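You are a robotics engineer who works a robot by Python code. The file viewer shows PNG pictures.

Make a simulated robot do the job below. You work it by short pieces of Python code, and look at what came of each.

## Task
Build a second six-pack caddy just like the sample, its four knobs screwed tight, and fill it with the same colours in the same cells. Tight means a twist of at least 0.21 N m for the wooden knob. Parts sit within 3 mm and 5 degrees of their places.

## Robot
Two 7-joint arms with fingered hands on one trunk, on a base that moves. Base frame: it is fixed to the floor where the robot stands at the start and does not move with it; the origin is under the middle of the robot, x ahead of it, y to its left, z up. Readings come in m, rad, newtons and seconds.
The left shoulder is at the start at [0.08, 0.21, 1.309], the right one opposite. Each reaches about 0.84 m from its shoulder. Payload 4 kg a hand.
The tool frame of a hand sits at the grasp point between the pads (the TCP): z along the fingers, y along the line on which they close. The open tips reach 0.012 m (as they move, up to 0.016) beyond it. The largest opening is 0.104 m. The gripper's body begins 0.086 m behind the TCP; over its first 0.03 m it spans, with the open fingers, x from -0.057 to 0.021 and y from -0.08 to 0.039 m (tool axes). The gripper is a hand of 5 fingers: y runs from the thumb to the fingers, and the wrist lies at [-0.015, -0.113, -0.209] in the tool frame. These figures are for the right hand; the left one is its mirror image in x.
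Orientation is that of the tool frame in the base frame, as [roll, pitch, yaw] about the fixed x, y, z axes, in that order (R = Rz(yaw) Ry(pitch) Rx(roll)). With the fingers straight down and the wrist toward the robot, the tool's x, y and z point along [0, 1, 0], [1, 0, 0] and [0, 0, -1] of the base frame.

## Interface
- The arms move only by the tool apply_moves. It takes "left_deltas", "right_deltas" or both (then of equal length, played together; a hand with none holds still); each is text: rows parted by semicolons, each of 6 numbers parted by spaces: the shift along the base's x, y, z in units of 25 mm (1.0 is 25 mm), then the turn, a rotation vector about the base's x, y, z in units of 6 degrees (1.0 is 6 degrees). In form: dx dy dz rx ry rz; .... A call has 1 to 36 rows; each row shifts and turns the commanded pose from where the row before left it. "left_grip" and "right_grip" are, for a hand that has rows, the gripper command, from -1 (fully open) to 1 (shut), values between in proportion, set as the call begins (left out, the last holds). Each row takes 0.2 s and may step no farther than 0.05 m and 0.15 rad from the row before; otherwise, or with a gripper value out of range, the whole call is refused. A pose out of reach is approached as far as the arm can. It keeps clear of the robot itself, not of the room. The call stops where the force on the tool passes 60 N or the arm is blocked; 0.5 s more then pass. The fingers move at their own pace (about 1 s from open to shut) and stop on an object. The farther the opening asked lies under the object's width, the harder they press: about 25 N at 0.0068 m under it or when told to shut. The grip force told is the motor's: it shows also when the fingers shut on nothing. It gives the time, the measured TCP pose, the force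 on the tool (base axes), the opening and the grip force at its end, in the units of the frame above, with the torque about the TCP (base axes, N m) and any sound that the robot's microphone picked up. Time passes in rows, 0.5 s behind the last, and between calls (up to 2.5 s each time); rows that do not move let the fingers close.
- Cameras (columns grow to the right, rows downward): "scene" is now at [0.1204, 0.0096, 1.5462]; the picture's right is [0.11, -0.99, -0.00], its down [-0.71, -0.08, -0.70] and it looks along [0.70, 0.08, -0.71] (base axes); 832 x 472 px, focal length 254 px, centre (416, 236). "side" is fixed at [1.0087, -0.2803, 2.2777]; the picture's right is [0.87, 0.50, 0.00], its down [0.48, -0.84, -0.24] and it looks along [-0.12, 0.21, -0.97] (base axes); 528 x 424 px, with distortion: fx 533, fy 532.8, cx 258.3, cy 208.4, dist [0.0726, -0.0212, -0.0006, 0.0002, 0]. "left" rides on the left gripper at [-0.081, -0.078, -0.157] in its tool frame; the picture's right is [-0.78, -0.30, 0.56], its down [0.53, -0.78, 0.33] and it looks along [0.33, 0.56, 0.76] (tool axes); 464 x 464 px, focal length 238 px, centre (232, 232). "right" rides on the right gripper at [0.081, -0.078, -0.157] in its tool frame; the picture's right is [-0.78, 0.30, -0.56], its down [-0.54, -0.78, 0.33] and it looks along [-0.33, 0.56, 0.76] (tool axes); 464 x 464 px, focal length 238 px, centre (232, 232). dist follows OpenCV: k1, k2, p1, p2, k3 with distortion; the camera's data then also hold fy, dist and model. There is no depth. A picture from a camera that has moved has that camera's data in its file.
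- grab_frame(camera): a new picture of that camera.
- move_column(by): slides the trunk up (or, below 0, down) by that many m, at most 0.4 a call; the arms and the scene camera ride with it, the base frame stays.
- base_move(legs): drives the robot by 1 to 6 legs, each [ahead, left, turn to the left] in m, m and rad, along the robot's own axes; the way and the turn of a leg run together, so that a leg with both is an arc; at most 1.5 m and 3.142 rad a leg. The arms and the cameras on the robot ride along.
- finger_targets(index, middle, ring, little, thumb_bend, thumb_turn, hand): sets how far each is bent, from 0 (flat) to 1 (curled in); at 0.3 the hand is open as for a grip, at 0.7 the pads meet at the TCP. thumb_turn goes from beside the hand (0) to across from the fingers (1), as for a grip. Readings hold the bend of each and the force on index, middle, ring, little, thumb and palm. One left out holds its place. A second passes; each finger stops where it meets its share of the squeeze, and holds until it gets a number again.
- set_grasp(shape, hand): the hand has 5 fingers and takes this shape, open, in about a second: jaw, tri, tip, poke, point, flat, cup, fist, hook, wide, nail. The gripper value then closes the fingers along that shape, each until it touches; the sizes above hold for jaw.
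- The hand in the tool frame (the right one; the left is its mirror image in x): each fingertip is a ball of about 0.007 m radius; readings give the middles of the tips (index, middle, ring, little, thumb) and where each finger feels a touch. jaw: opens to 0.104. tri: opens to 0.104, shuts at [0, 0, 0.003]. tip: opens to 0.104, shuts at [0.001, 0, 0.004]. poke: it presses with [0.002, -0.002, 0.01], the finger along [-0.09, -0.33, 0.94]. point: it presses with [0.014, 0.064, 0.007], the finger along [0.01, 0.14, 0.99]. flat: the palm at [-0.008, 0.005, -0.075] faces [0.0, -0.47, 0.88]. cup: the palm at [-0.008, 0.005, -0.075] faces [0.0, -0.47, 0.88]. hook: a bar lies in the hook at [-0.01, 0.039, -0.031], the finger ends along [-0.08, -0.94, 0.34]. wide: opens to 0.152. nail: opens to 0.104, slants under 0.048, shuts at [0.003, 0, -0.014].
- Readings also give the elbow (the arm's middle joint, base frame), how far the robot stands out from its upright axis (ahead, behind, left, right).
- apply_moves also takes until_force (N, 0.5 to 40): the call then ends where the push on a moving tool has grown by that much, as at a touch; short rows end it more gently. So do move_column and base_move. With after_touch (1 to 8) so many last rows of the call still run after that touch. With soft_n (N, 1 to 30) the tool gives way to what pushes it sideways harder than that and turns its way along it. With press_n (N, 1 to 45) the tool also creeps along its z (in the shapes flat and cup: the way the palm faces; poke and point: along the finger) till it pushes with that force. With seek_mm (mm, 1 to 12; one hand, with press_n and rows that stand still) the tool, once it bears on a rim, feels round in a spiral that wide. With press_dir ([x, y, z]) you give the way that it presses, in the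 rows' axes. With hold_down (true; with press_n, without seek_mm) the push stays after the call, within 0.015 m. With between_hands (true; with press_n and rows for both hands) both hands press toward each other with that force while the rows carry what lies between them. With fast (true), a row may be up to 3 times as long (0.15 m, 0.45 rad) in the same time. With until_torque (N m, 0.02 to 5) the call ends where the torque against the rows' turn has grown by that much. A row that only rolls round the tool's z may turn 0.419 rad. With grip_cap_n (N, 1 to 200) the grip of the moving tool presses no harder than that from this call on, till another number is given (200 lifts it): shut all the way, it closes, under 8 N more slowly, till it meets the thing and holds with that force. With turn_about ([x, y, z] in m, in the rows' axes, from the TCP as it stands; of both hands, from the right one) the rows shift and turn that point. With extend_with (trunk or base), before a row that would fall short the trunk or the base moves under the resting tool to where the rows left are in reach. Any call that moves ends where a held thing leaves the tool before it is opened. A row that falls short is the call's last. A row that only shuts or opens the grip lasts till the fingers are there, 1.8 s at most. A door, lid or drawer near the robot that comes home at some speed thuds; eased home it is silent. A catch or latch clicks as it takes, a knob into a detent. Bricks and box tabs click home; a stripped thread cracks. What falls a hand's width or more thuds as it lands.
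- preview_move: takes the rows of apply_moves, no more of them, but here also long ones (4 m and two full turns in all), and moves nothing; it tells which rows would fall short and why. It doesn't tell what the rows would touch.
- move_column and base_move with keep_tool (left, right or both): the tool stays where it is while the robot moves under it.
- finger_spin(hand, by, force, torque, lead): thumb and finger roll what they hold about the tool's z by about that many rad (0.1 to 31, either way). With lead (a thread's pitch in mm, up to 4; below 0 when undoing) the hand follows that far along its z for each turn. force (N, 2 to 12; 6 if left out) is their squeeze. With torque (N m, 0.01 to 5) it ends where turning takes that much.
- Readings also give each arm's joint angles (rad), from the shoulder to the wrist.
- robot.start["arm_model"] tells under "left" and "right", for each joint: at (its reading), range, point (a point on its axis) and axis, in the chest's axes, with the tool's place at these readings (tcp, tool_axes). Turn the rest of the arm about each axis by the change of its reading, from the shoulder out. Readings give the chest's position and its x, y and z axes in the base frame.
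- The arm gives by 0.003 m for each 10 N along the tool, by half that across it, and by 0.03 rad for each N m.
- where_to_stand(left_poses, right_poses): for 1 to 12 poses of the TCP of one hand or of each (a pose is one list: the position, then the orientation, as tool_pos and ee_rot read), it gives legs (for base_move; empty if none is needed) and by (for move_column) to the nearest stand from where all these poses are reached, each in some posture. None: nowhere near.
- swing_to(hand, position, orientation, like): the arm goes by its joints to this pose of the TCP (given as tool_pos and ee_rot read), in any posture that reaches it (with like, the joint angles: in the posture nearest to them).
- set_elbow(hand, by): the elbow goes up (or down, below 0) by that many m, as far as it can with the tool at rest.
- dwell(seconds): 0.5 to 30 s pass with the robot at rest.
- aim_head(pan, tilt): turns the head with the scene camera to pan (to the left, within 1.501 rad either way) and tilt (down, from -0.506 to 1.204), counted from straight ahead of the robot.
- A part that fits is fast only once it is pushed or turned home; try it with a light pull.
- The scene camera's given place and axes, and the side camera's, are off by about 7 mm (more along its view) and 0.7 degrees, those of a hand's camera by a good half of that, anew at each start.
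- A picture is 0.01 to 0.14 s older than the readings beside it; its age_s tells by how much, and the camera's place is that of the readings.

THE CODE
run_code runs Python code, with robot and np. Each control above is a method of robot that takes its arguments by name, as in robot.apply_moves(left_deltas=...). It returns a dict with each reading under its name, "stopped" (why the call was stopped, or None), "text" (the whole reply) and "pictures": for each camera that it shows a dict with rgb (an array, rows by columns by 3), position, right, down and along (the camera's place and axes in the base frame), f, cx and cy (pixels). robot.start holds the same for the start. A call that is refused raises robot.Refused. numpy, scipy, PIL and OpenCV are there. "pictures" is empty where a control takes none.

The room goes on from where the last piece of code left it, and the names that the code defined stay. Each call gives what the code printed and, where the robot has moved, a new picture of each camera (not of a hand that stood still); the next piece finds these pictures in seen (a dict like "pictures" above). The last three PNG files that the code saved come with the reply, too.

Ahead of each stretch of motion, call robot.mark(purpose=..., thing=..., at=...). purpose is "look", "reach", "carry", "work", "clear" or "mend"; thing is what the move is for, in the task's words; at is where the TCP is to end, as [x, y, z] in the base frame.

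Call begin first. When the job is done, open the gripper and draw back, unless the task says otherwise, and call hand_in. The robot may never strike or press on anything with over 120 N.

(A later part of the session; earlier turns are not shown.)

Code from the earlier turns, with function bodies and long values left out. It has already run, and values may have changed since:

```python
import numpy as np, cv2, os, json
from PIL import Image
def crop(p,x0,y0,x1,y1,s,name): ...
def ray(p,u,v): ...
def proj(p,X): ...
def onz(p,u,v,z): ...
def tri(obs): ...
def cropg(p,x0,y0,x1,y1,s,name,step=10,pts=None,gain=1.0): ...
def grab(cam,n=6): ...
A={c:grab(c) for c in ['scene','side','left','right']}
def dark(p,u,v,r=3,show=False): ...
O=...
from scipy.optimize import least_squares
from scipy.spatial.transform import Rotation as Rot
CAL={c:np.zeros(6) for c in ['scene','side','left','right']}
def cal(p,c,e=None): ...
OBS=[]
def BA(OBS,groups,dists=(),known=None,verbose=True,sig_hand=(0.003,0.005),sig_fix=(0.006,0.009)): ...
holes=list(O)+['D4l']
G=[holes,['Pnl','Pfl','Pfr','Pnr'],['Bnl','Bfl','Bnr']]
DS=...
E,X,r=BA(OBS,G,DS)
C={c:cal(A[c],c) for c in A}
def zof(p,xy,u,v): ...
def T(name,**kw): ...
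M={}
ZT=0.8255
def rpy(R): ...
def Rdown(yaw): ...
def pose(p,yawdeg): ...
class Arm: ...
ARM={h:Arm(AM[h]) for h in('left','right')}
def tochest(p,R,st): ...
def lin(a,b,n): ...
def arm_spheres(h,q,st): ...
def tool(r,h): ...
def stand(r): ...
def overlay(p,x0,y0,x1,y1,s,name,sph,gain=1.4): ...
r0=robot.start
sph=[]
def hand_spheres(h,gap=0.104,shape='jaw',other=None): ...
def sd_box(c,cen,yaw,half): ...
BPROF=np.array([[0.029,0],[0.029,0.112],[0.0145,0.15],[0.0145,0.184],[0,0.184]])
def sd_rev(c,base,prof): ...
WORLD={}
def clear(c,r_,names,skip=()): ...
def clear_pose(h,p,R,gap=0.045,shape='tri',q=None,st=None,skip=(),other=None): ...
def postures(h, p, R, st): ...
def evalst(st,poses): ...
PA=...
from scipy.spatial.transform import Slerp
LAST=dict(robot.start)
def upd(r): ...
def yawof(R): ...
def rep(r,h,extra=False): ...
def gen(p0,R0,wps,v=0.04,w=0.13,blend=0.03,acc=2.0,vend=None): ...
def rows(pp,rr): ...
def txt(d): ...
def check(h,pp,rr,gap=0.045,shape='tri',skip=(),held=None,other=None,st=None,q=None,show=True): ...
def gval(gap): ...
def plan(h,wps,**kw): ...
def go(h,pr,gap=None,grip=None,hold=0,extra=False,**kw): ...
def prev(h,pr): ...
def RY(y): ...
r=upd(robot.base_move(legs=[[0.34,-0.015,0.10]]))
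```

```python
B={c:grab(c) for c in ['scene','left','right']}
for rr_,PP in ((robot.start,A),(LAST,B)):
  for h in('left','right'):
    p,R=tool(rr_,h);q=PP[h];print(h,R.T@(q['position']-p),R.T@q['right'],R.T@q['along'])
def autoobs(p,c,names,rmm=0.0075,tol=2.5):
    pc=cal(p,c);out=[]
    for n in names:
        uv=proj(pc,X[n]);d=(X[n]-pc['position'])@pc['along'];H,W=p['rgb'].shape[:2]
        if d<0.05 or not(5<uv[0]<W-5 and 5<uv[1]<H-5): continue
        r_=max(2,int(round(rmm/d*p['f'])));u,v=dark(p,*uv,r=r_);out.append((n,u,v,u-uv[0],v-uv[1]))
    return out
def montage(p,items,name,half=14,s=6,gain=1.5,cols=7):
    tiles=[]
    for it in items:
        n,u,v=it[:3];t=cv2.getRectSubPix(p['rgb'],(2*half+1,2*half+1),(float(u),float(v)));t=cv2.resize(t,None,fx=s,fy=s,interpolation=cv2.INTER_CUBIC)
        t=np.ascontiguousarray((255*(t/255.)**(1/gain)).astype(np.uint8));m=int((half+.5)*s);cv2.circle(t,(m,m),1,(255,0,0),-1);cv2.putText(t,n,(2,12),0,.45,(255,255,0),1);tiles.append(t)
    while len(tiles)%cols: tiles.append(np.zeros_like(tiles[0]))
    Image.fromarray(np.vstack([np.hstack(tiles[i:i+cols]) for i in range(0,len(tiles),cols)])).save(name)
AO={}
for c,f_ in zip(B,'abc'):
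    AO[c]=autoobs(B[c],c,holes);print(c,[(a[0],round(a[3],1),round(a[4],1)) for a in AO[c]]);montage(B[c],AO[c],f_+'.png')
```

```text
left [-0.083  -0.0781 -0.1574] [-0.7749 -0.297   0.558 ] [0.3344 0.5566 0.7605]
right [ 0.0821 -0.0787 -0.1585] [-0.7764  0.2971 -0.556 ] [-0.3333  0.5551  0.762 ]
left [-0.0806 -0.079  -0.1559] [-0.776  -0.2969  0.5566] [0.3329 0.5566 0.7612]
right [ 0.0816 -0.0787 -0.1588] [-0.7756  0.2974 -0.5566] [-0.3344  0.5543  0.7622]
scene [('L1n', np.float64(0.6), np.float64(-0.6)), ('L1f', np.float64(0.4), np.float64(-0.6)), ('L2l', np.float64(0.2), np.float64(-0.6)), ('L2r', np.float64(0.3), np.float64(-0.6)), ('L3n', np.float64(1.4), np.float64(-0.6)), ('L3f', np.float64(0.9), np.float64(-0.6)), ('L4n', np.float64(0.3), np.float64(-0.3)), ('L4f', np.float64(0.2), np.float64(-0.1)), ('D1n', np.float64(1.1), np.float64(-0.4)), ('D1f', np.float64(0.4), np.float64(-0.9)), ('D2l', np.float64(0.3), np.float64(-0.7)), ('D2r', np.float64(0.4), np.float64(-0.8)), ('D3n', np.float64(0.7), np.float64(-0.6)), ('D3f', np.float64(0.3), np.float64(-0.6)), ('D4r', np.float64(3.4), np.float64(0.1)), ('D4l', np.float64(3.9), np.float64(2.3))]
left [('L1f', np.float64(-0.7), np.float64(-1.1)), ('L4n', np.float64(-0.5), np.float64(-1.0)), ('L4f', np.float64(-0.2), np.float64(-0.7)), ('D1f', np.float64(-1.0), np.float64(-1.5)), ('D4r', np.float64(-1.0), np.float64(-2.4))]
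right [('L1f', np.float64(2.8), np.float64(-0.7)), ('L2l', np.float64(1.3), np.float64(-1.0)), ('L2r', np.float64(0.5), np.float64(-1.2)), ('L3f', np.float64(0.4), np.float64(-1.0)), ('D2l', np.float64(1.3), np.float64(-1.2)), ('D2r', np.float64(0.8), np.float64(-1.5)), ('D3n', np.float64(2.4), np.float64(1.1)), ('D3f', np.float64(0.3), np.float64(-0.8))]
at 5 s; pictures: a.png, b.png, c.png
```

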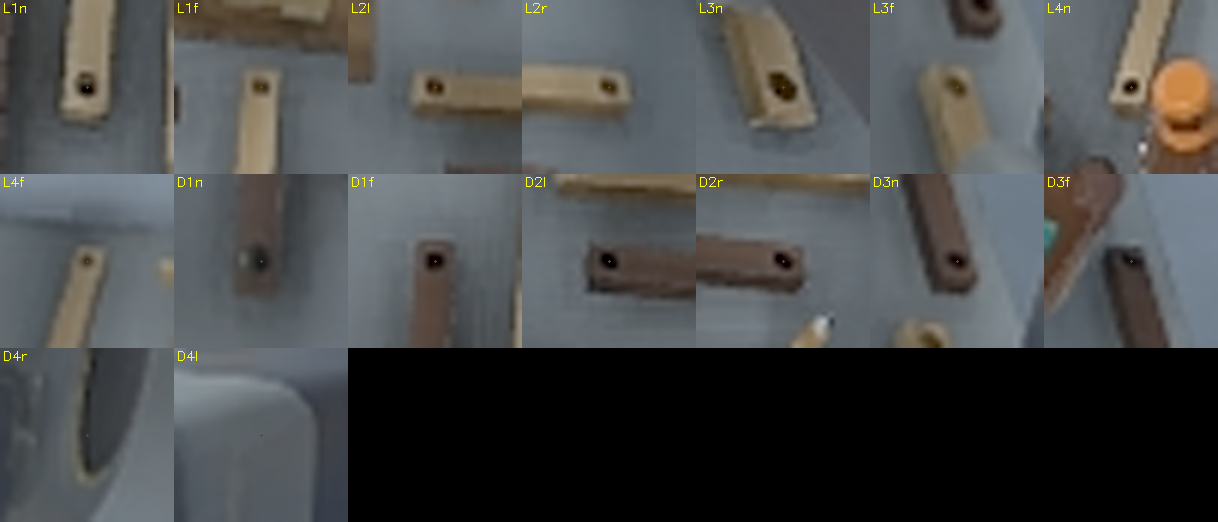

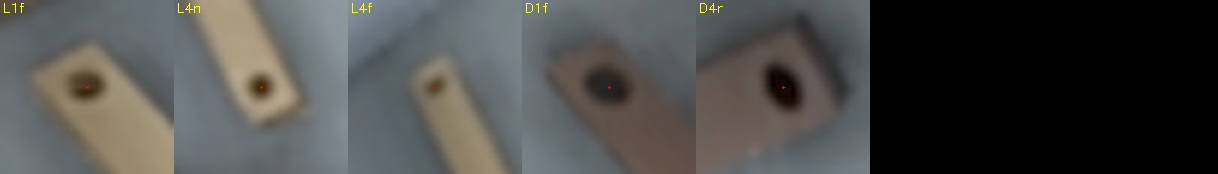

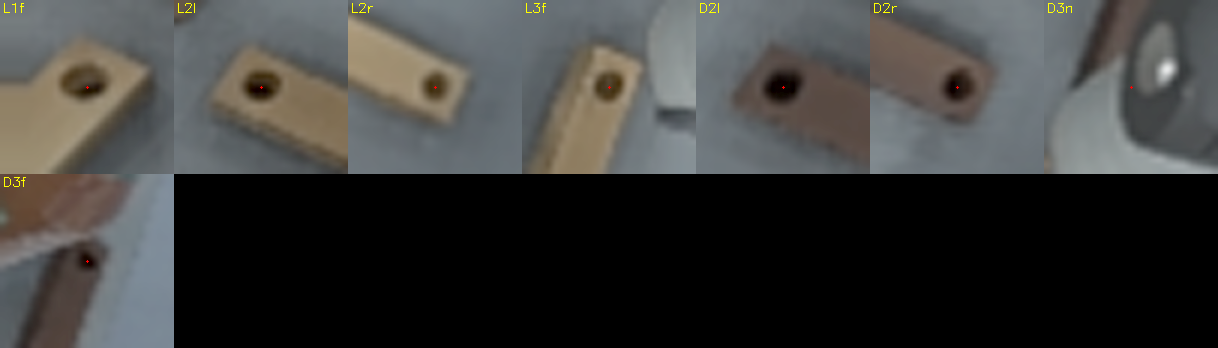

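```python
def rel(a,b):
    Ra=np.stack([a['right'],a['down'],a['along']],1);Rb=np.stack([b['right'],b['down'],b['along']],1)
    return Ra.T@(b['position']-a['position']),Rot.from_matrix(Ra.T@Rb).as_rotvec()
for PP in(A,B): print(rel(PP['scene'],PP['left']),rel(PP['scene'],PP['right']))
from scipy.ndimage import map_coordinates
from scipy.optimize import minimize
def samp(p,Xs,ch=None):
    uv=proj(p,Xs.reshape(-1,3));g=p['rgb'][...,0].astype(np.float32)*.6+p['rgb'][...,1]*.4 if ch is None else ch
    return map_coordinates(g,[uv[:,1],uv[:,0]],order=1,mode='nearest').reshape(Xs.shape[:-1])
def circ(pc,X0,rad=0.0058,search=0.005,ax=None):
    ex,ey=(np.array([1.,0,0]),np.array([0,1.,0])) if ax is None else ax
    g=np.log(pc['rgb'][...,0].astype(np.float32)*.6+pc['rgb'][...,1]*.4+25);an=np.linspace(0,2*np.pi,40,endpoint=False);U=np.cos(an)[:,None]*ex+np.sin(an)[:,None]*ey
    px=((np.array(X0)-pc['position'])@pc['along'])/pc['f'];w=float(np.clip(0.9*px,0.0007,0.0022))
    def sc(d):
        c=np.array(X0)+d[0]*ex+d[1]*ey;df=samp(pc,c+U*(rad+w),g)-samp(pc,c+U*(rad-w),g);return -np.mean(np.tanh(df/0.5))
    gs=np.arange(-search,search+1e-9,0.0008);b=min(((sc((a,b_)),a,b_) for a in gs for b_ in gs))
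    s=minimize(lambda d:sc(d*1e-3),np.array(b[1:])*1e3,method='Nelder-Mead',options=dict(xatol=.01,fatol=1e-5,initial_simplex=np.array(b[1:])*1e3+np.array([[0,0],[.4,0],[0,.4]])))
    return np.array(X0)+1e-3*(s.x[0]*ex+s.x[1]*ey),-s.fun
pc=cal(A['right'],'right')
for rad in(.005,.0055,.006,.0065): print(rad,[round(circ(pc,X[n],rad)[1],3) for n in('L1n','D1f','L1f')])
def autoobs(p,c,names,pts=None,rad=0.0058):
    pc=cal(p,c);out=[]
    for n in names:
        X0=(pts or X)[n];uv=proj(pc,X0);d=(X0-pc['position'])@pc['along'];H,W=p['rgb'].shape[:2]
        if d<0.05 or not(5<uv[0]<W-5 and 5<uv[1]<H-5): continue
        Xc,s=circ(pc,X0,rad);u,v=proj(pc,Xc);out.append((n,float(u),float(v),round(float(u-uv[0]),1),round(float(v-uv[1]),1),round(float(s),2)))
    return out
AO={}
for c,f_ in zip(B,'abc'):
    AO[c]=autoobs(B[c],c,holes);print(c,[(a[0],)+a[3:] for a in AO[c]]);montage(B[c],AO[c],f_+'.png')
```

```text
(array([-0.0823, -0.0077,  0.3979]), array([-0.2104, -0.2198,  0.7093])) (array([ 0.1884, -0.0399,  0.4054]), array([-0.2809,  0.3497, -0.5317]))
(array([-0.0822, -0.0073,  0.3985]), array([-0.2104, -0.2192,  0.7085])) (array([ 0.189 , -0.0395,  0.4059]), array([-0.2809,  0.3492, -0.5312]))
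0.005 [np.float64(0.92), np.float64(0.869), np.float64(0.917)]
0.0055 [np.float64(0.921), np.float64(0.868), np.float64(0.898)]
0.006 [np.float64(0.887), np.float64(0.829), np.float64(0.855)]
0.0065 [np.float64(0.783), np.float64(0.738), np.float64(0.775)]
scene [('L1n', 0.6, -0.9, 0.93), ('L1f', 0.3, -0.6, 0.82), ('L2l', 0.2, -0.7, 0.86), ('L2r', 0.3, -0.6, 0.85), ('L3n', 1.5, -0.5, 0.95), ('L3f', 0.8, -0.6, 0.78), ('L4n', 0.3, -0.3, 0.96), ('L4f', 0.3, -0.0, 0.79), ('D1n', 0.7, -0.7, 0.71), ('D1f', 0.4, -0.8, 0.89), ('D2l', 0.3, -0.7, 0.9), ('D2r', 0.3, -0.8, 0.92), ('D3n', 0.8, -0.6, 0.89), ('D3f', 0.4, -0.5, 0.68), ('D4r', 3.4, -0.0, 0.32), ('D4l', 2.4, -1.1, 0.09)]
left [('L1f', -0.8, -1.3, 0.75), ('L4n', -0.6, -1.1, 0.82), ('L4f', -0.1, -0.8, 0.55), ('D1f', -1.2, -1.6, 0.72), ('D4r', -1.0, -2.3, 0.86)]
right [('L1f', 2.4, -1.4, 0.86), ('L2l', 1.4, -1.2, 0.89), ('L2r', 0.5, -1.2, 0.88), ('L3f', 0.4, -1.2, 0.88), ('D2l', 1.4, -1.2, 0.88), ('D2r', 1.0, -1.7, 0.89), ('D3n', 2.1, 1.1, 0.46), ('D3f', 0.4, -0.8, 0.78)]
at 5 s; pictures: a.png, b.png, c.png
```

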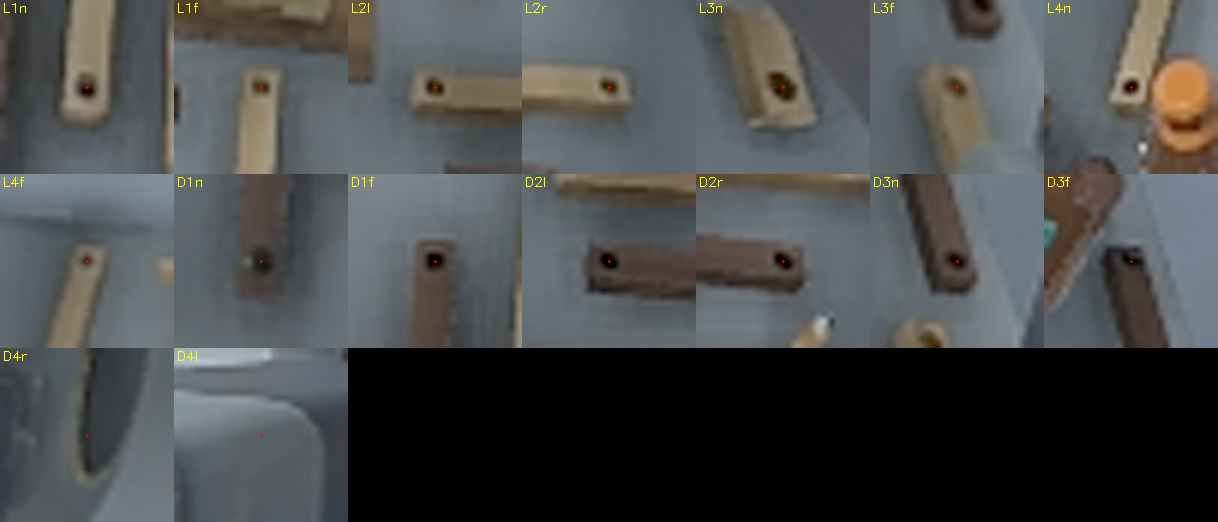

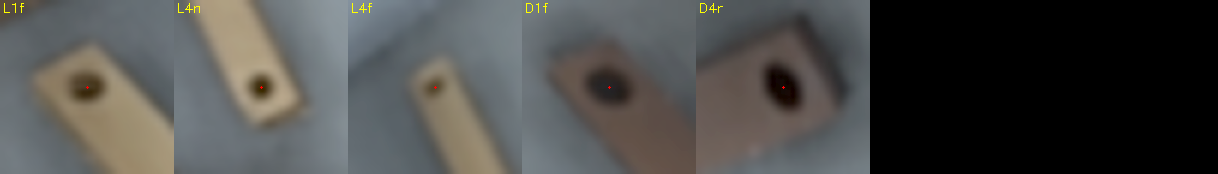

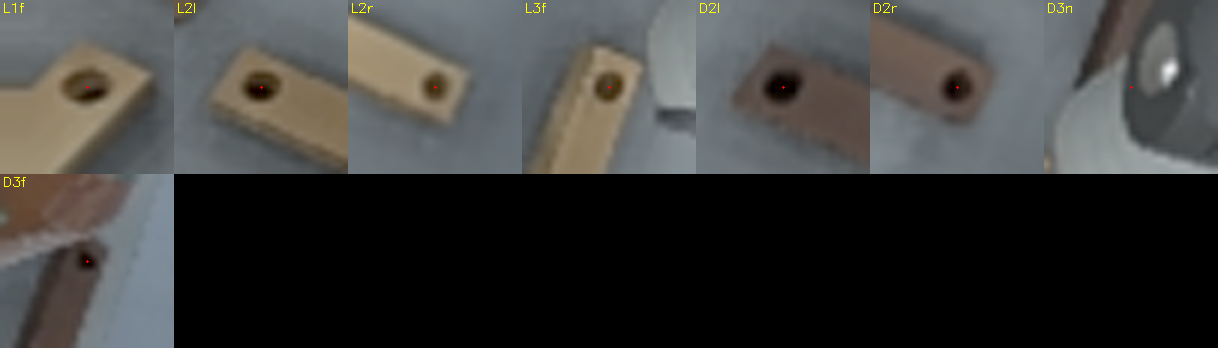

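```python
HR=0.0053
OBS=[o for o in OBS if o[0] not in holes]
vis={c:[k for k in O if c in O[k]] for c in A};vis['side'].append('D4l')
for c in A:
    for a in autoobs(A[c],c,vis[c],rad=HR): OBS.append((a[0],c,A[c],a[1],a[2],0.25))
for c in B:
    for a in autoobs(B[c],c,holes,rad=HR):
        if a[5]>0.5 and not(c=='right' and a[0]=='D3n'): OBS.append((a[0],c,B[c],a[1],a[2],0.25))
E,X,r=BA(OBS,G,DS); CAL.update(E)
for g in DS: print([round(float(np.linalg.norm(X[a]-X[b])),4) for a,b in g])
print('rms',np.sqrt((r**2).mean()))
```

```text
scene [-0.0017  0.0076  0.0017 -0.0003  0.001   0.0067] sd [0.0025 0.0027 0.0021 0.0019 0.0019 0.0012]
side [-0.0017 -0.003  -0.0051  0.0046  0.002  -0.0052] sd [0.0045 0.0041 0.0025 0.0026 0.003  0.0013]
left [-0.0008 -0.0015  0.0019  0.0013  0.0034 -0.0052] sd [0.0021 0.002  0.002  0.0012 0.0017 0.001 ]
right [ 0.0007  0.0009 -0.0006 -0.0057 -0.0029 -0.0011] sd [0.0021 0.0022 0.002  0.0017 0.0019 0.001 ]
Bfl [0.8049 0.0212 0.831 ] sd [0.0027 0.0024 0.0027] maxres 0.5
Bnl [0.628  0.0018 0.831 ] sd [0.0023 0.0022 0.0027] maxres 0.7
Bnr [ 0.6571 -0.2387  0.831 ] sd [0.0026 0.0026 0.0027] maxres 0.6
D1f [0.762  0.1124 0.8394] sd [0.002  0.0021 0.0021] maxres 0.2
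D1n [0.6103 0.0882 0.8394] sd [0.002  0.0021 0.0021] maxres 0.2
D2l [ 0.872  -0.062   0.8394] sd [0.0021 0.0022 0.0021] maxres 0.2
D2r [ 0.8874 -0.2148  0.8394] sd [0.0022 0.0023 0.0021] maxres 0.3
D3f [ 1.0837 -0.3379  0.8394] sd [0.0023 0.0024 0.0021] maxres 0.2
D3n [ 0.9307 -0.3513  0.8394] sd [0.0023 0.0024 0.0021] maxres 0.2
D4l [0.562  0.4753 0.8394] sd [0.002  0.0019 0.0021] maxres 0.1
D4r [0.5956 0.3255 0.8394] sd [0.0019 0.002  0.0021] maxres 0.1
L1f [0.8883 0.0694 0.8394] sd [0.002  0.0021 0.0021] maxres 0.2
L1n [0.6696 0.0475 0.8394] sd [0.002  0.0021 0.0021] maxres 0.1
L2l [ 0.927  -0.0407  0.8394] sd [0.0021 0.0022 0.0021] maxres 0.3
L2r [ 0.9556 -0.2587  0.8394] sd [0.0023 0.0023 0.0021] maxres 0.5
L3f [ 0.8791 -0.33    0.8394] sd [0.0023 0.0024 0.0021] maxres 0.1
L3n [ 0.6606 -0.3544  0.8394] sd [0.0023 0.0023 0.0021] maxres 0.3
L4f [1.1085 0.3016 0.8394] sd [0.002  0.0021 0.0021] maxres 0.2
L4n [0.8894 0.285  0.8394] sd [0.002  0.002  0.0021] maxres 0.1
Pfl [0.7935 0.0099 0.9228] sd [0.0022 0.0022 0.0022] maxres 0.3
Pfr [ 0.8179 -0.2086  0.9228] sd [0.0024 0.0023 0.0022] maxres 0.7
Pnl [ 0.6409 -0.0078  0.9228] sd [0.0022 0.0021 0.0022] maxres 0.4
Pnr [ 0.6653 -0.2262  0.9228] sd [0.0024 0.0022 0.0022] maxres 0.2
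Rnr [ 0.9337 -0.0054  0.8237] sd [0.0029 0.0024 0.003 ] maxres 0.3
[0.2198, 0.2199, 0.2198, 0.2198, 0.2198, 0.2198]
[0.1536, 0.1536, 0.1536, 0.1536, 0.1536, 0.1536]
rms 0.16078622831677145
at 5 s; pictures: none, as the robot has not moved
```

```python
def refresh_world():
    pass
ZT=0.8215
for k,w in list(WORLD.items()):
    if k=='wall': continue
    w[1][2]-=0.004; w[1][0]+=0.003; w[1][1]+=0.001
def slat(a,b):
    c=(X[a]+X[b])/2;d=X[b]-X[a];return c,float(np.degrees(np.arctan2(d[1],d[0])))
c,y=slat('L3n','L3f');print(c,y)
pr=plan('right',[([.80,-.29,1.03],RY(50)),([c[0],c[1],0.885],RY(y+90))],blend=0.06)
check('right',*pr,gap=0.06);prev('right',pr)
```

```text
[ 0.7699 -0.3422  0.8394] 6.371364921491495
rows 15 ikerr 0.000 marg 0.14 q_end [ 0.81  0.56 -0.17  0.75  0.58 -1.73 -2.3 ] [(0.053, 'Pfr', 'f2', 12), (0.097, 'Pnr', 'f0', 15), (0.156, 'T1', 'f2', 5), (0.17, 'T2', 'f3', 6)]
every row is in reach
at 5 s; pictures: scene, side
```

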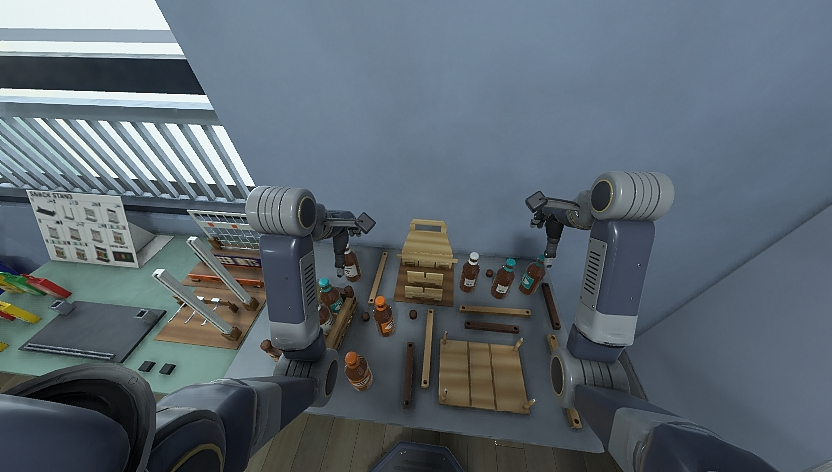

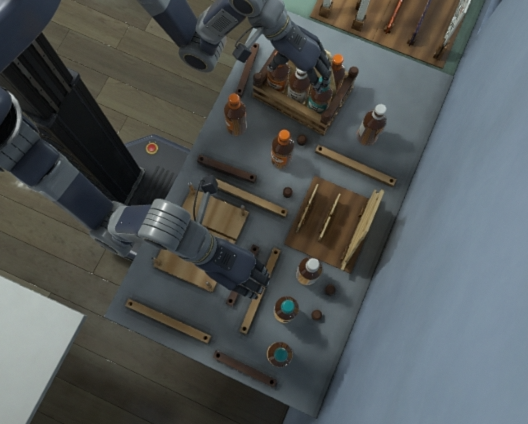

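```python
robot.mark(purpose='reach',thing='long slat at the right',at=[float(c[0]),float(c[1]),0.837])
r=upd(robot.set_grasp(shape='tri',hand='right'));print(r['right_fingertips'],r['right_bend'])
r=go('right',pr,gap=0.04,extra=True)
C1=grab('right');cropg(C1,0,0,464,464,2.5,'a.png',20,gain=1.3)
```

```text
[[0.009, 0.0576, 0.0032], [-0.0098, 0.0591, 0.0037], [-0.0251, -0.0074, -0.0495], [-0.0377, -0.009, -0.055], [-0.0004, -0.0582, 0.0021]] [0.31, 0.3, 0.92, 0.92, 0.3, 0.97]
t 9.9 stop None right [ 0.7689 -0.3418  0.8874] yaw 95.99 z [-0.0023  0.0024 -1.    ] F [-0.4, -1.1, 0.1] T [-0.02, 0.0, 0.03] gap 0.0393 gf 0.1
  q [0.803, 0.541, -0.148, 0.784, 0.569, -1.751, -2.288] elbow [0.5467, -0.2885, 1.1506] chest [0.3464, 0.0011, 1.4179] ff [0.0, 0.0, 0.0, 0.0, 0.0, 0.0] tips [[0.0089, 0.0266, 0.0039], [-0.0087, 0.0269, 0.0033], [-0.0258, -0.0065, -0.0553], [-0.0354, -0.0083, -0.0618], [0.0009, -0.0281, 0.0033]]
  err mm [-1.   0.4  2.4] rot [ 0.0024  0.0023 -0.0066]
at 10 s; pictures: scene, right, side, a.png
```

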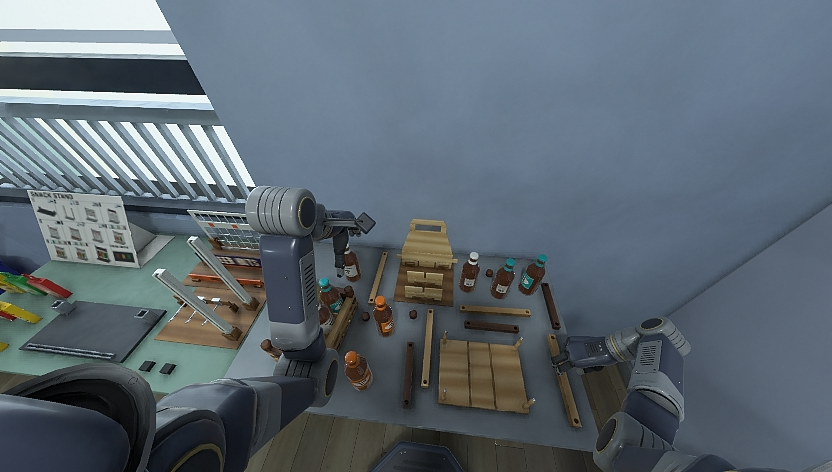

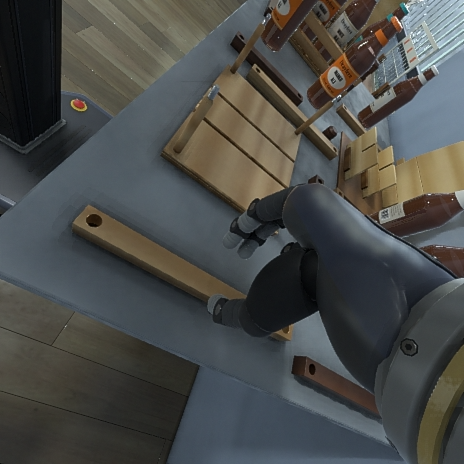

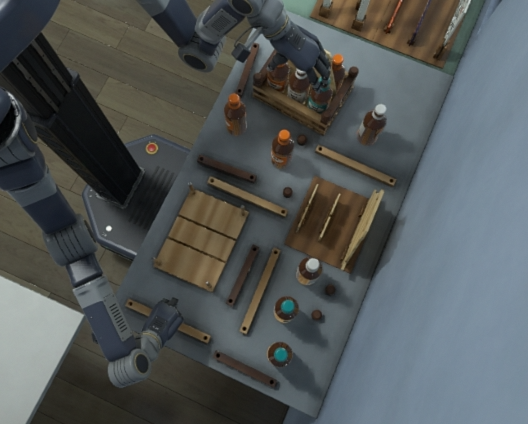

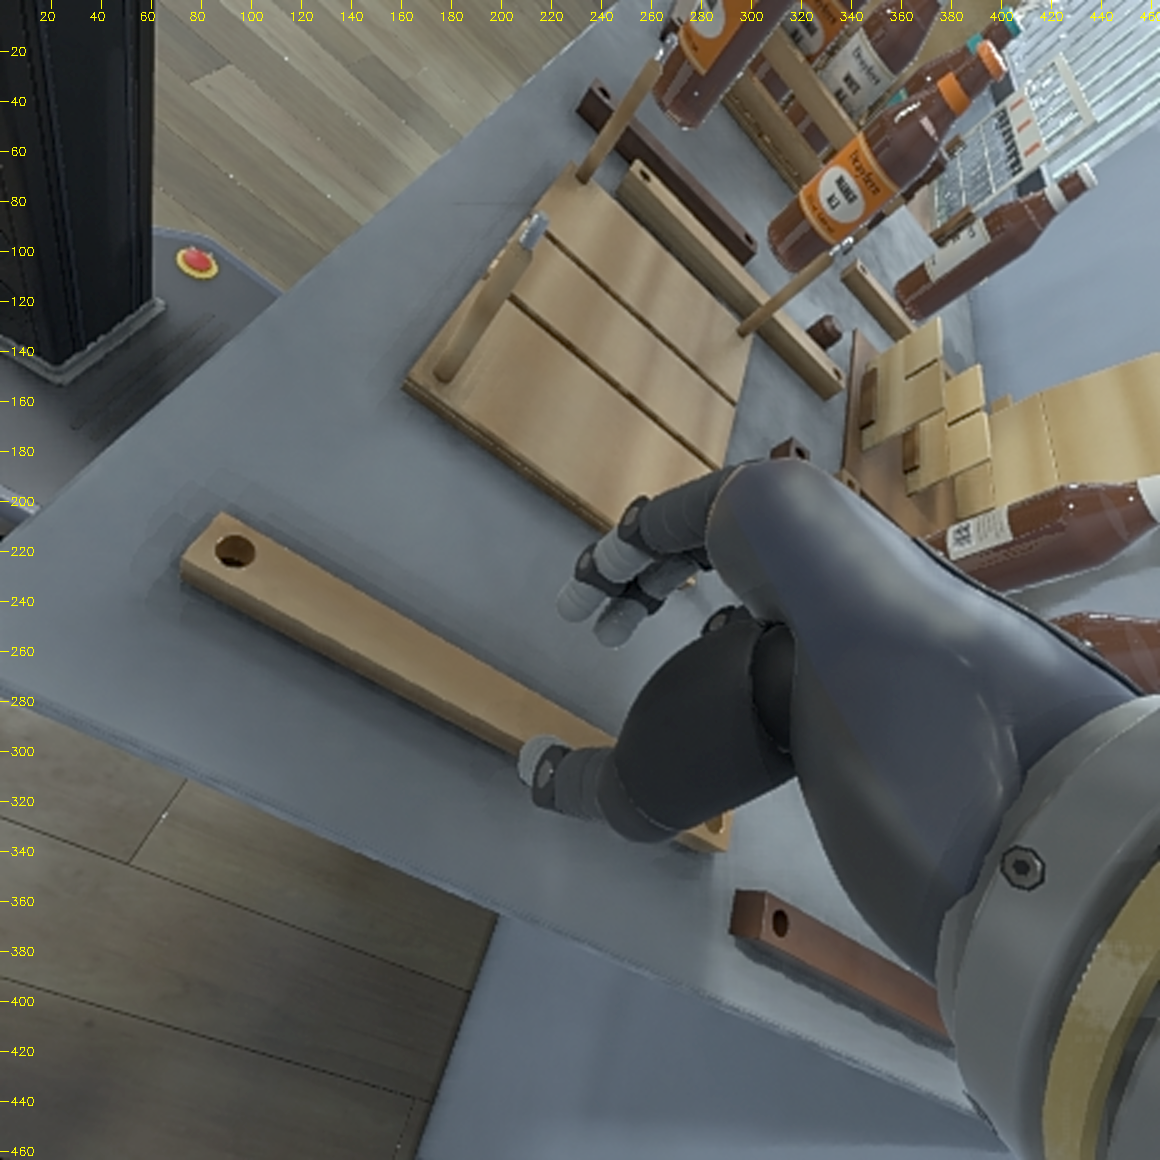

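```python
ao=autoobs(C1,'right',['L3n','D3n','L1n','L1f','D1n','D1f'],rad=HR);print(ao);montage(C1,ao,'c.png')
pc=cal(C1,'right');pts=[proj(pc,X[n]) for n in('Pnr','Pnl','Pfl','Bnr','Bnl','Bfl')]
cropg(C1,150,70,240,170,11,'a.png',10,pts=pts,gain=1.3);cropg(C1,215,5,360,150,8,'b.png',10,pts=pts,gain=1.3);print(np.array(pts))
```

```text
[('L3n', 93.82911635506301, 220.06223785498554, 1.5, -2.4, 0.9), ('D3n', 311.60234648312024, 368.6838361998218, -0.9, -2.4, 0.9), ('L1n', 257.4968734060485, 69.78344713860926, -0.2, -0.5, 0.85), ('L1f', 334.5677309868993, 149.07053056511023, -0.4, -0.9, 0.75), ('D1n', 241.35355453350857, 36.6724546130487, -0.2, -0.7, 0.86), ('D1f', 298.98344448273747, 95.10248570539238, -0.4, -0.9, 0.82)]
[[215.9839  85.96  ]
 [269.0463  14.4525]
 [339.7032  95.6762]
 [163.876  150.6018]
 [228.0574  63.4217]
 [300.86   134.789 ]]
at 10 s; pictures: c.png, a.png, b.png
```

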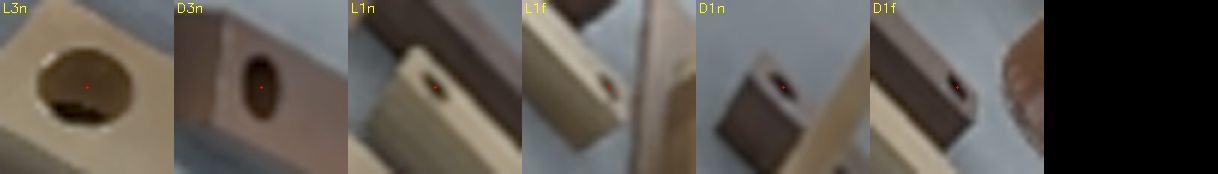

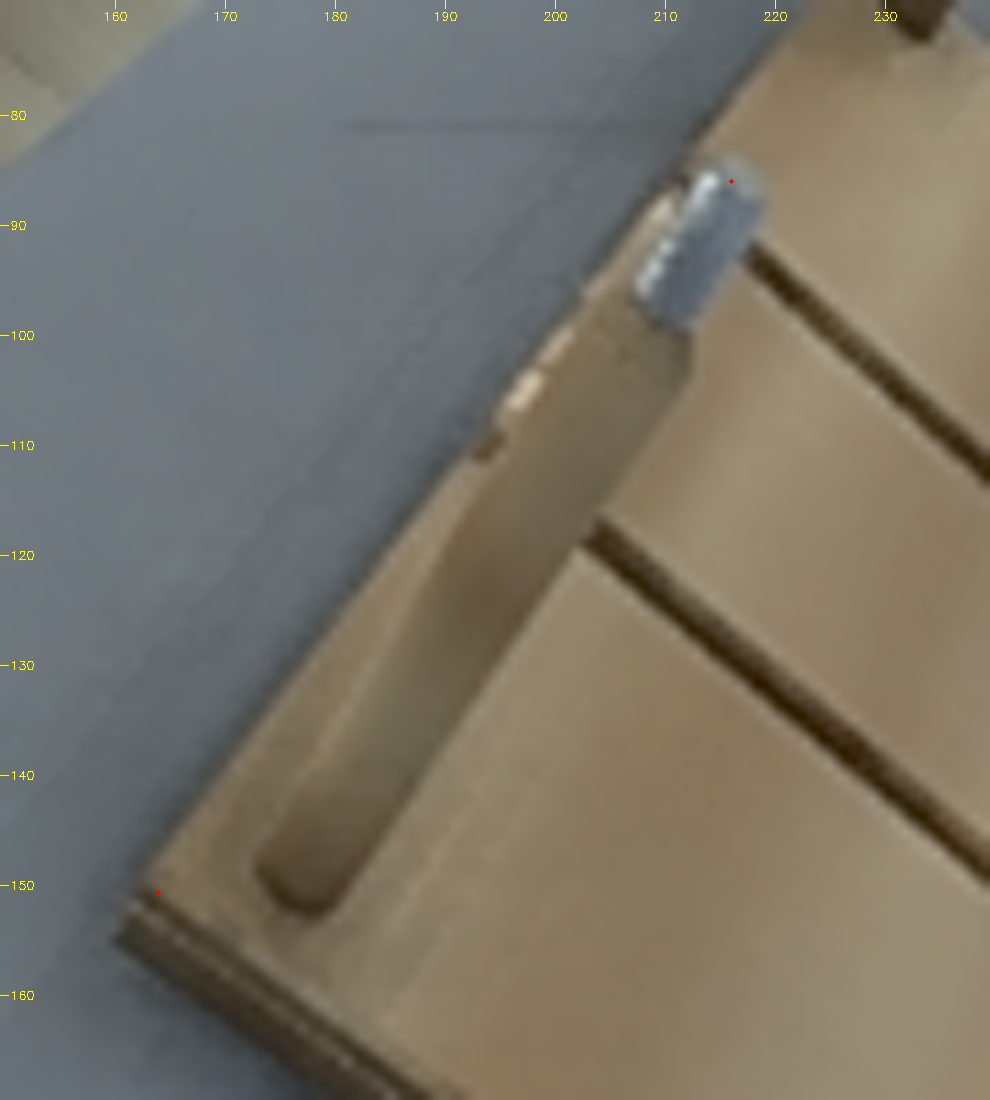

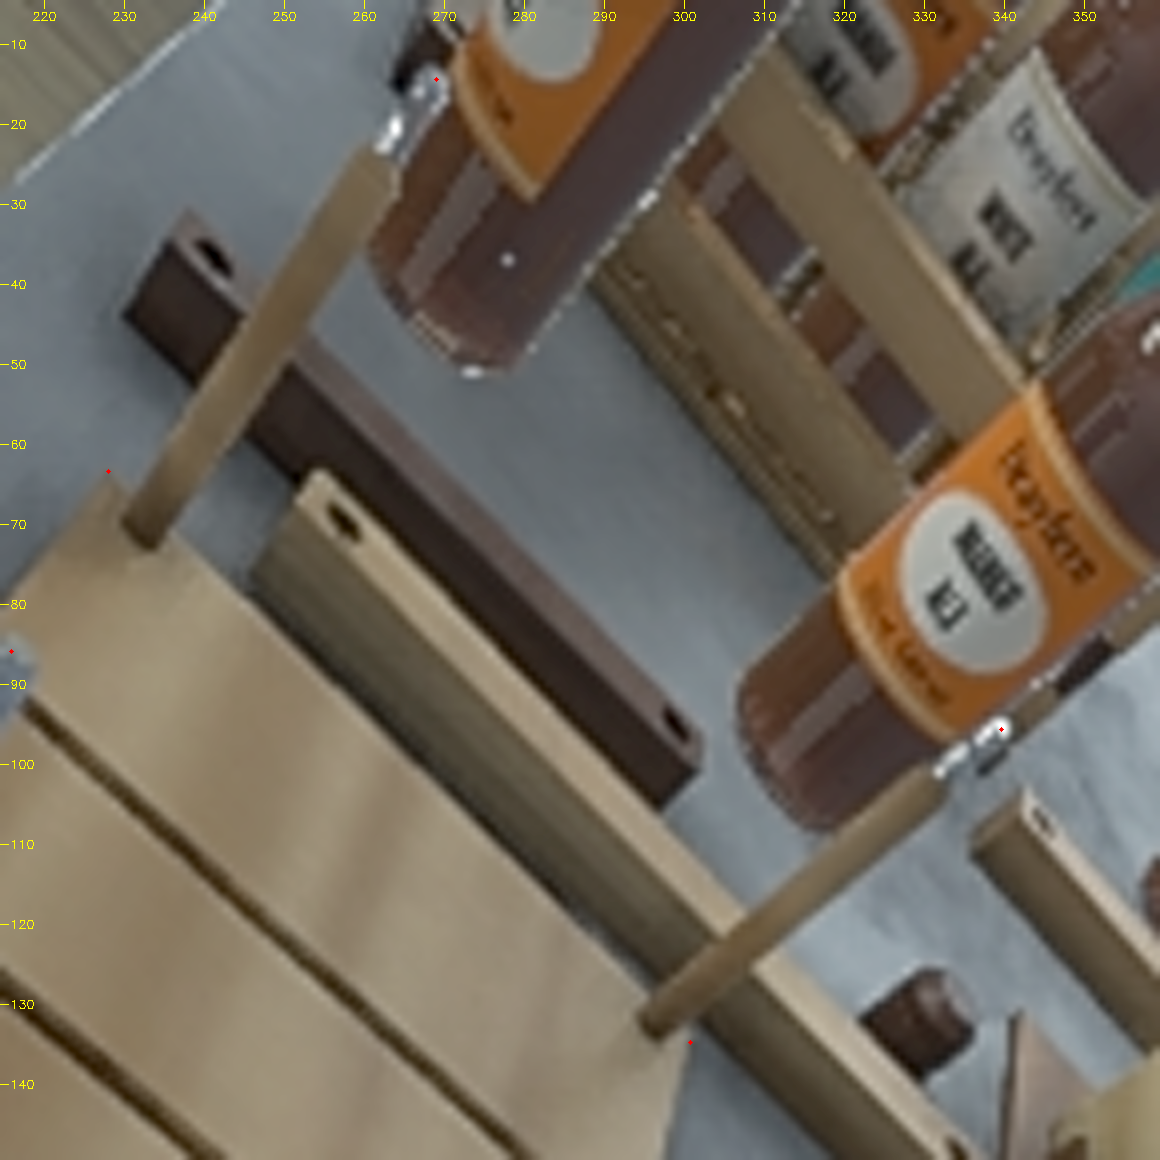

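```python
def BA(OBS,groups,dists=(),verbose=True,vert=(),extra=None,sig_hand=(0.003,0.005),sig_fix=(0.006,0.009),pn=(0.0003,0.0004),show=None):
    names=sorted({o[0] for o in OBS}); cams=['scene','side','left','right'];ni={n:i for i,n in enumerate(names)}
    X0=[]
    for n in names:
        if n in X: X0.append(X[n]);continue
        ob=[(cal(o[2],o[1]),o[3],o[4]) for o in OBS if o[0]==n];X0.append(tri(ob)[0] if len(ob)>1 else onz(*ob[0],0.84))
    pics={}
    for i,o in enumerate(OBS): pics.setdefault((o[1],id(o[2])),[]).append(i)
    NP=len(pics);o1=24+6*NP
    x0=np.concatenate([np.concatenate([CAL[c] for c in cams]),np.zeros(6*NP),np.ravel(X0)])
    idx=np.array([ni[o[0]] for o in OBS]); uv=np.array([[o[3],o[4]] for o in OBS]); sg=np.array([o[5] for o in OBS])
    def rp(x):
        E=dict(zip(cams,x[:24].reshape(4,6)));D=x[24:o1].reshape(-1,6); Xa=x[o1:].reshape(-1,3); r=np.zeros((len(OBS),2))
        for j,((c,_),ii) in enumerate(pics.items()): r[ii]=proj(cal(OBS[ii[0]][2],c,E[c]+D[j]),Xa[idx[ii]])-uv[ii]
        return r,E,Xa,D
    def f(x):
        r,E,Xa,D=rp(x); out=[(r/sg[:,None]).ravel(),(D[:,:3]/pn[0]).ravel(),(D[:,3:]/pn[1]).ravel()]
        for c in cams:
            s=sig_hand if c in('left','right') else sig_fix; out+= [E[c][:3]/s[0],E[c][3:]/s[1]]
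        for g in groups:
            z=np.array([Xa[ni[n],2] for n in g if n in ni]); out.append((z-z.mean())/0.0002)
        for g in dists:
            d=np.array([np.linalg.norm(Xa[ni[a]]-Xa[ni[b]]) for a,b in g if a in ni and b in ni]); out.append((d-d.mean())/0.0001)
        for a,b in vert: out.append((Xa[ni[a],:2]-Xa[ni[b],:2])/0.0001)
        return np.concatenate(out)
    s=least_squares(f,x0,loss='soft_l1',f_scale=2.0,x_scale=0.001)
    r,E,Xa,D=rp(s.x);sd=np.sqrt(np.diag(np.linalg.inv(s.jac.T@s.jac)))
    if verbose:
        for i,c in enumerate(cams): print(c,E[c],'sd',sd[6*i:6*i+6])
        for i,n in enumerate(names):
            if show is None or n[0] in show: print(n,Xa[i],'sd',sd[o1+3*i:o1+3+3*i],'maxres %.1f'%np.abs(r[idx==i]).max())
        print('rms',np.sqrt((r**2).mean()),'picdev',np.abs(D).max(0))
    return E,dict(zip(names,Xa)),r
for a in ao: OBS.append((a[0],'right',C1,a[1],a[2],0.3))
for n,uv in dict(Pnr=(216,86),Fnr=(177,149),Pnl=(269,14.5),Fnl=(232.7,70.8),Pfl=(339.7,95.5),Ffl=(296.2,132.3)).items(): OBS.append((n,'right',C1,*uv,0.5))
for n,uv in dict(Fnl=(57.2,189.6),Ffl=(101.7,133.2),Ffr=(194.3,189),Fnr=(174,244.3)).items(): OBS.append((n,'right',A['right'],*uv,0.6))
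for n,uv in dict(Ffl=(329.8,128.3),Fnl=(384.2,167.3),Ffr=(427.6,44.7)).items(): OBS.append((n,'left',A['left'],*uv,0.6))
OBS=[o for o in OBS if o[0][0]!='B']
G=[holes,['Pnl','Pfl','Pfr','Pnr'],['Fnl','Ffl','Ffr','Fnr']];DS=DS[:2]+[[('Pnl','Pfr'),('Pnr','Pfl')]]
VE=[('P'+k,'F'+k) for k in('nl','nr','fl','fr')]
E,X,r=BA(OBS,G,DS,vert=VE); CAL.update(E)
for g in DS: print([round(float(np.linalg.norm(X[a]-X[b])),4) for a,b in g])
```

```text
scene [-0.0032  0.0085  0.001  -0.0004  0.0015  0.0066] sd [0.002  0.0024 0.0017 0.0019 0.002  0.0013]
side [-0.0016 -0.0032 -0.0046  0.0053  0.0013 -0.0047] sd [0.0043 0.0039 0.0024 0.0026 0.0029 0.0014]
left [-0.0011  0.0005  0.0018  0.0019  0.0038 -0.0052] sd [0.0015 0.0012 0.0017 0.0014 0.0017 0.0012]
right [-0.0001  0.001  -0.0021 -0.0067 -0.0031 -0.0009] sd [0.0013 0.0009 0.0016 0.0011 0.0013 0.001 ]
D1f [0.7604 0.1133 0.8393] sd [0.0006 0.0006 0.0021] maxres 0.2
D1n [0.6087 0.0891 0.8393] sd [0.0006 0.0007 0.0021] maxres 0.2
D2l [ 0.8706 -0.0612  0.8393] sd [0.0005 0.0005 0.0021] maxres 0.2
D2r [ 0.8859 -0.2141  0.8393] sd [0.0005 0.0005 0.0021] maxres 0.3
D3f [ 1.0821 -0.3373  0.8393] sd [0.0006 0.0007 0.0021] maxres 0.2
D3n [ 0.929  -0.3507  0.8392] sd [0.0005 0.0005 0.0021] maxres 0.2
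D4l [0.5606 0.4762 0.8393] sd [0.0012 0.0009 0.0021] maxres 0.1
D4r [0.5942 0.3263 0.8393] sd [0.0008 0.0008 0.0021] maxres 0.1
Ffl [0.7928 0.0101 0.8323] sd [0.0006 0.0006 0.0021] maxres 0.8
Ffr [ 0.8173 -0.2083  0.8323] sd [0.0006 0.0006 0.0021] maxres 0.4
Fnl [ 0.6401 -0.007   0.8323] sd [0.0006 0.0006 0.0021] maxres 0.5
Fnr [ 0.6646 -0.2255  0.8323] sd [0.0005 0.0006 0.0021] maxres 0.9
L1f [0.8868 0.0703 0.8393] sd [0.0005 0.0006 0.0021] maxres 0.1
L1n [0.6681 0.0484 0.8393] sd [0.0005 0.0006 0.0021] maxres 0.1
L2l [ 0.9256 -0.04    0.8393] sd [0.0006 0.0005 0.0021] maxres 0.3
L2r [ 0.9541 -0.258   0.8393] sd [0.0006 0.0005 0.0021] maxres 0.5
L3f [ 0.8776 -0.3293  0.8393] sd [0.0005 0.0006 0.0021] maxres 0.1
L3n [ 0.6591 -0.3533  0.8393] sd [0.0005 0.0005 0.0021] maxres 0.2
L4f [1.1071 0.3022 0.8393] sd [0.0008 0.0008 0.0021] maxres 0.2
L4n [0.8879 0.2857 0.8393] sd [0.0007 0.0008 0.0021] maxres 0.1
Pfl [0.7928 0.0101 0.9224] sd [0.0006 0.0006 0.0021] maxres 0.6
Pfr [ 0.8173 -0.2083  0.9223] sd [0.0006 0.0005 0.0021] maxres 1.0
Pnl [ 0.6401 -0.007   0.9224] sd [0.0006 0.0006 0.0021] maxres 0.4
Pnr [ 0.6646 -0.2255  0.9223] sd [0.0005 0.0005 0.0021] maxres 0.5
Rnr [ 0.9322 -0.0046  0.8236] sd [0.002  0.0012 0.003 ] maxres 0.3
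rms 0.18979290523756392 picdev [0.0001 0.0001 0.0001 0.0001 0.0001 0.0001]
[0.2198, 0.2198, 0.2198, 0.2198, 0.2198, 0.2198]
[0.1536, 0.1536, 0.1537, 0.1537, 0.1537, 0.1537]
[0.2682, 0.2682]
at 10 s; pictures: none, as the robot has not moved
```

```python
MT={'right':np.array([0.0813,-0.0783,-0.1575]),'left':np.array([-0.0813,-0.0783,-0.1575])}
def ortho(R): u,_,vt=np.linalg.svd(R);return u@vt
_r=np.array([-0.7760,0.2972,-0.5563]);_a=np.array([-0.3335,0.5555,0.7617]);MR={'right':ortho(np.stack([_r,np.cross(_a,_r),_a],1))}
_r=np.array([-0.7760,-0.2972,0.5563]);_a=np.array([0.3335,0.5555,0.7617]);MR['left']=ortho(np.stack([_r,np.cross(_a,_r),_a],1))
def camtool(p,h):
    Rc=ortho(np.stack([p['right'],p['down'],p['along']],1));R=Rc@MR[h].T;return np.array(p['position'])-R@MT[h],R
p,R=camtool(C1,'right');p2,R2=tool(LAST,'right');print(p,p2,Rot.from_matrix(R@R2.T).as_rotvec())
tips=np.array(LAST['right_fingertips'])[[0,1,4]]@R.T+p
overlay(cal(C1,'right'),195,215,275,325,10,'a.png',[(tips,[0.007]*3,None)])
print(proj(cal(C1,'right'),tips),proj(cal(C1,'right'),tips+[0,0,.002]))
```

```text
[ 0.7676 -0.3413  0.8859] [ 0.7689 -0.3418  0.8874] [ 0.0023 -0.0008 -0.0007]
[[230.0867 241.6731]
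 [245.8612 251.4263]
 [216.7634 305.0476]] [[231.3542 240.9815]
 [247.2091 250.8233]
 [218.1148 304.7911]]
at 10 s; pictures: a.png
```

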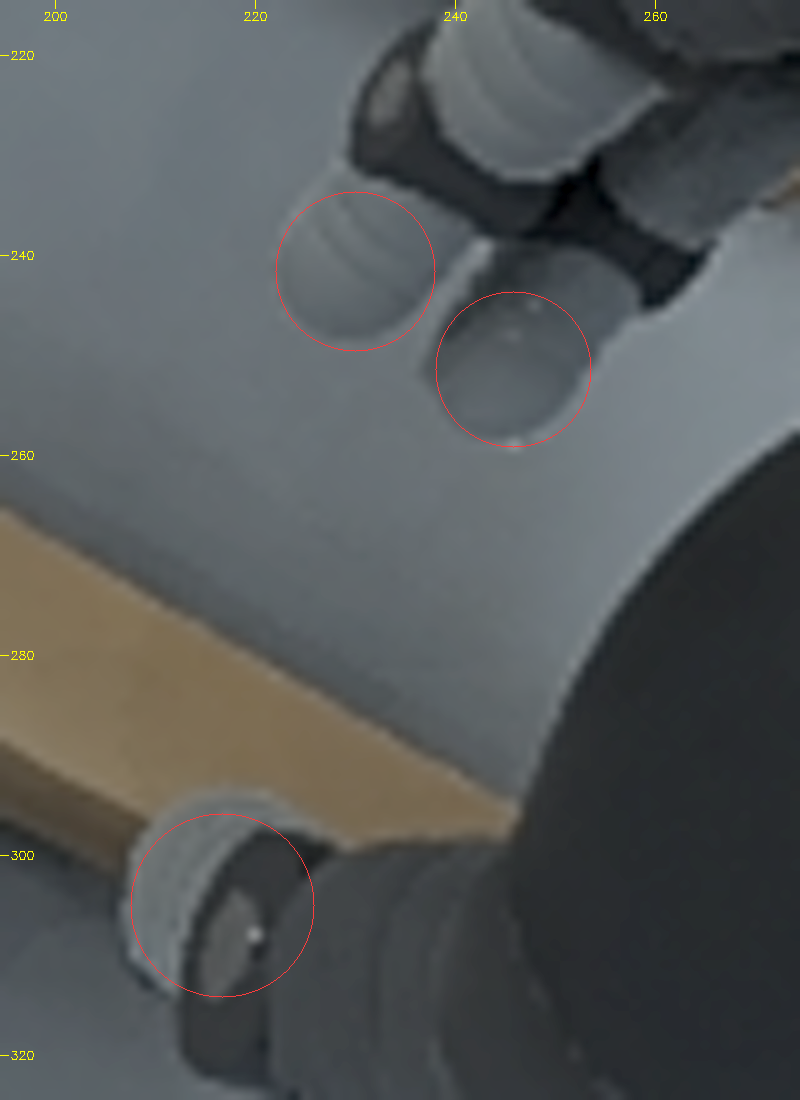

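```python
POSE={}
def sense(h,n=1):
    p=grab(h,n);POSE[h]=camtool(p,h);return p
def plan(h,wps,**kw):
    if h not in POSE: sense(h)
    return gen(*POSE[h],wps,**kw)
PIC={}
def go(h,pr,gap=None,grip=None,hold=0,extra=False,n=4,**kw):
    d=rows(*pr)
    if hold: d=np.vstack([d,np.zeros((hold,6))])
    if gap is not None: grip=gval(gap)
    for i in range(0,len(d),36):
        a={h+'_deltas':txt(d[i:i+36])}
        if grip is not None and i==0: a[h+'_grip']=grip
        r=upd(robot.apply_moves(**a,**kw))
        if r['stopped']: break
    POSE.clear();PIC[h]=sense(h,n);rep(r,h,extra);p,R=POSE[h]
    print('  cam-pose',p,'yaw %.2f'%yawof(R),'err mm',np.round((p-pr[0][-1])*1000,1),'rot',np.round(Rot.from_matrix(R@pr[1][-1].as_matrix().T).as_rotvec(),4))
    return r
def still(h,grip=None,gap=None,rows_=1,n=4,extra=True,**kw):
    a={h+'_deltas':txt(np.zeros((rows_,6)))}
    if gap is not None: grip=gval(gap)
    if grip is not None: a[h+'_grip']=grip
    r=upd(robot.apply_moves(**a,**kw));POSE.clear();PIC[h]=sense(h,n);rep(r,h,extra);print('  cam-pose',POSE[h][0],'yaw %.2f'%yawof(POSE[h][1]));return r
c,y=slat('L3n','L3f')
pr=plan('right',[([c[0],c[1],0.8355],RY(y+90))],v=0.02)
r=go('right',pr)
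G0=PIC['right'];cropg(G0,40,140,340,380,4,'a.png',20,gain=1.3)
if not r['stopped'] and abs(r['right_ft_force'][2])<3:
    r=still('right',grip=1);G1=PIC['right'];cropg(G1,40,140,340,380,4,'b.png',20,gain=1.3)
```

```text
t 11.3 stop None right [ 0.7697 -0.3409  0.8371] yaw 96.56 z [ 0.0053 -0.002  -1.    ] F [0.6, 0.7, 0.1] T [-0.03, 0.0, -0.02] gap 0.0393 gf 0.0
  cam-pose [ 0.7682 -0.3409  0.8376] yaw 96.54 err mm [-0.2  0.4  2.1] rot [-0.0019 -0.0044  0.0046]
t 13.0 stop None right [ 0.7694 -0.3408  0.8369] yaw 96.56 z [ 0.0054 -0.003  -1.    ] F [0.2, 0.0, 0.9] T [0.0, 0.01, 0.04] gap 0.0129 gf 25.3
  q [0.778, 0.6, -0.15, 0.524, 0.571, -1.571, -2.393] elbow [0.5596, -0.2967, 1.1616] chest [0.3465, 0.0011, 1.4179] ff [11.9, 11.1, 0.1, 0.0, 23.0, 0.0] tips [[0.0075, 0.0144, 0.0035], [-0.0092, 0.0134, 0.0041], [-0.0253, -0.0075, -0.0599], [-0.0367, -0.0073, -0.0657], [-0.0001, -0.0148, 0.0027]]
  cam-pose [ 0.7679 -0.3408  0.8374] yaw 96.52
at 13 s; pictures: scene, right, side, a.png, b.png
```

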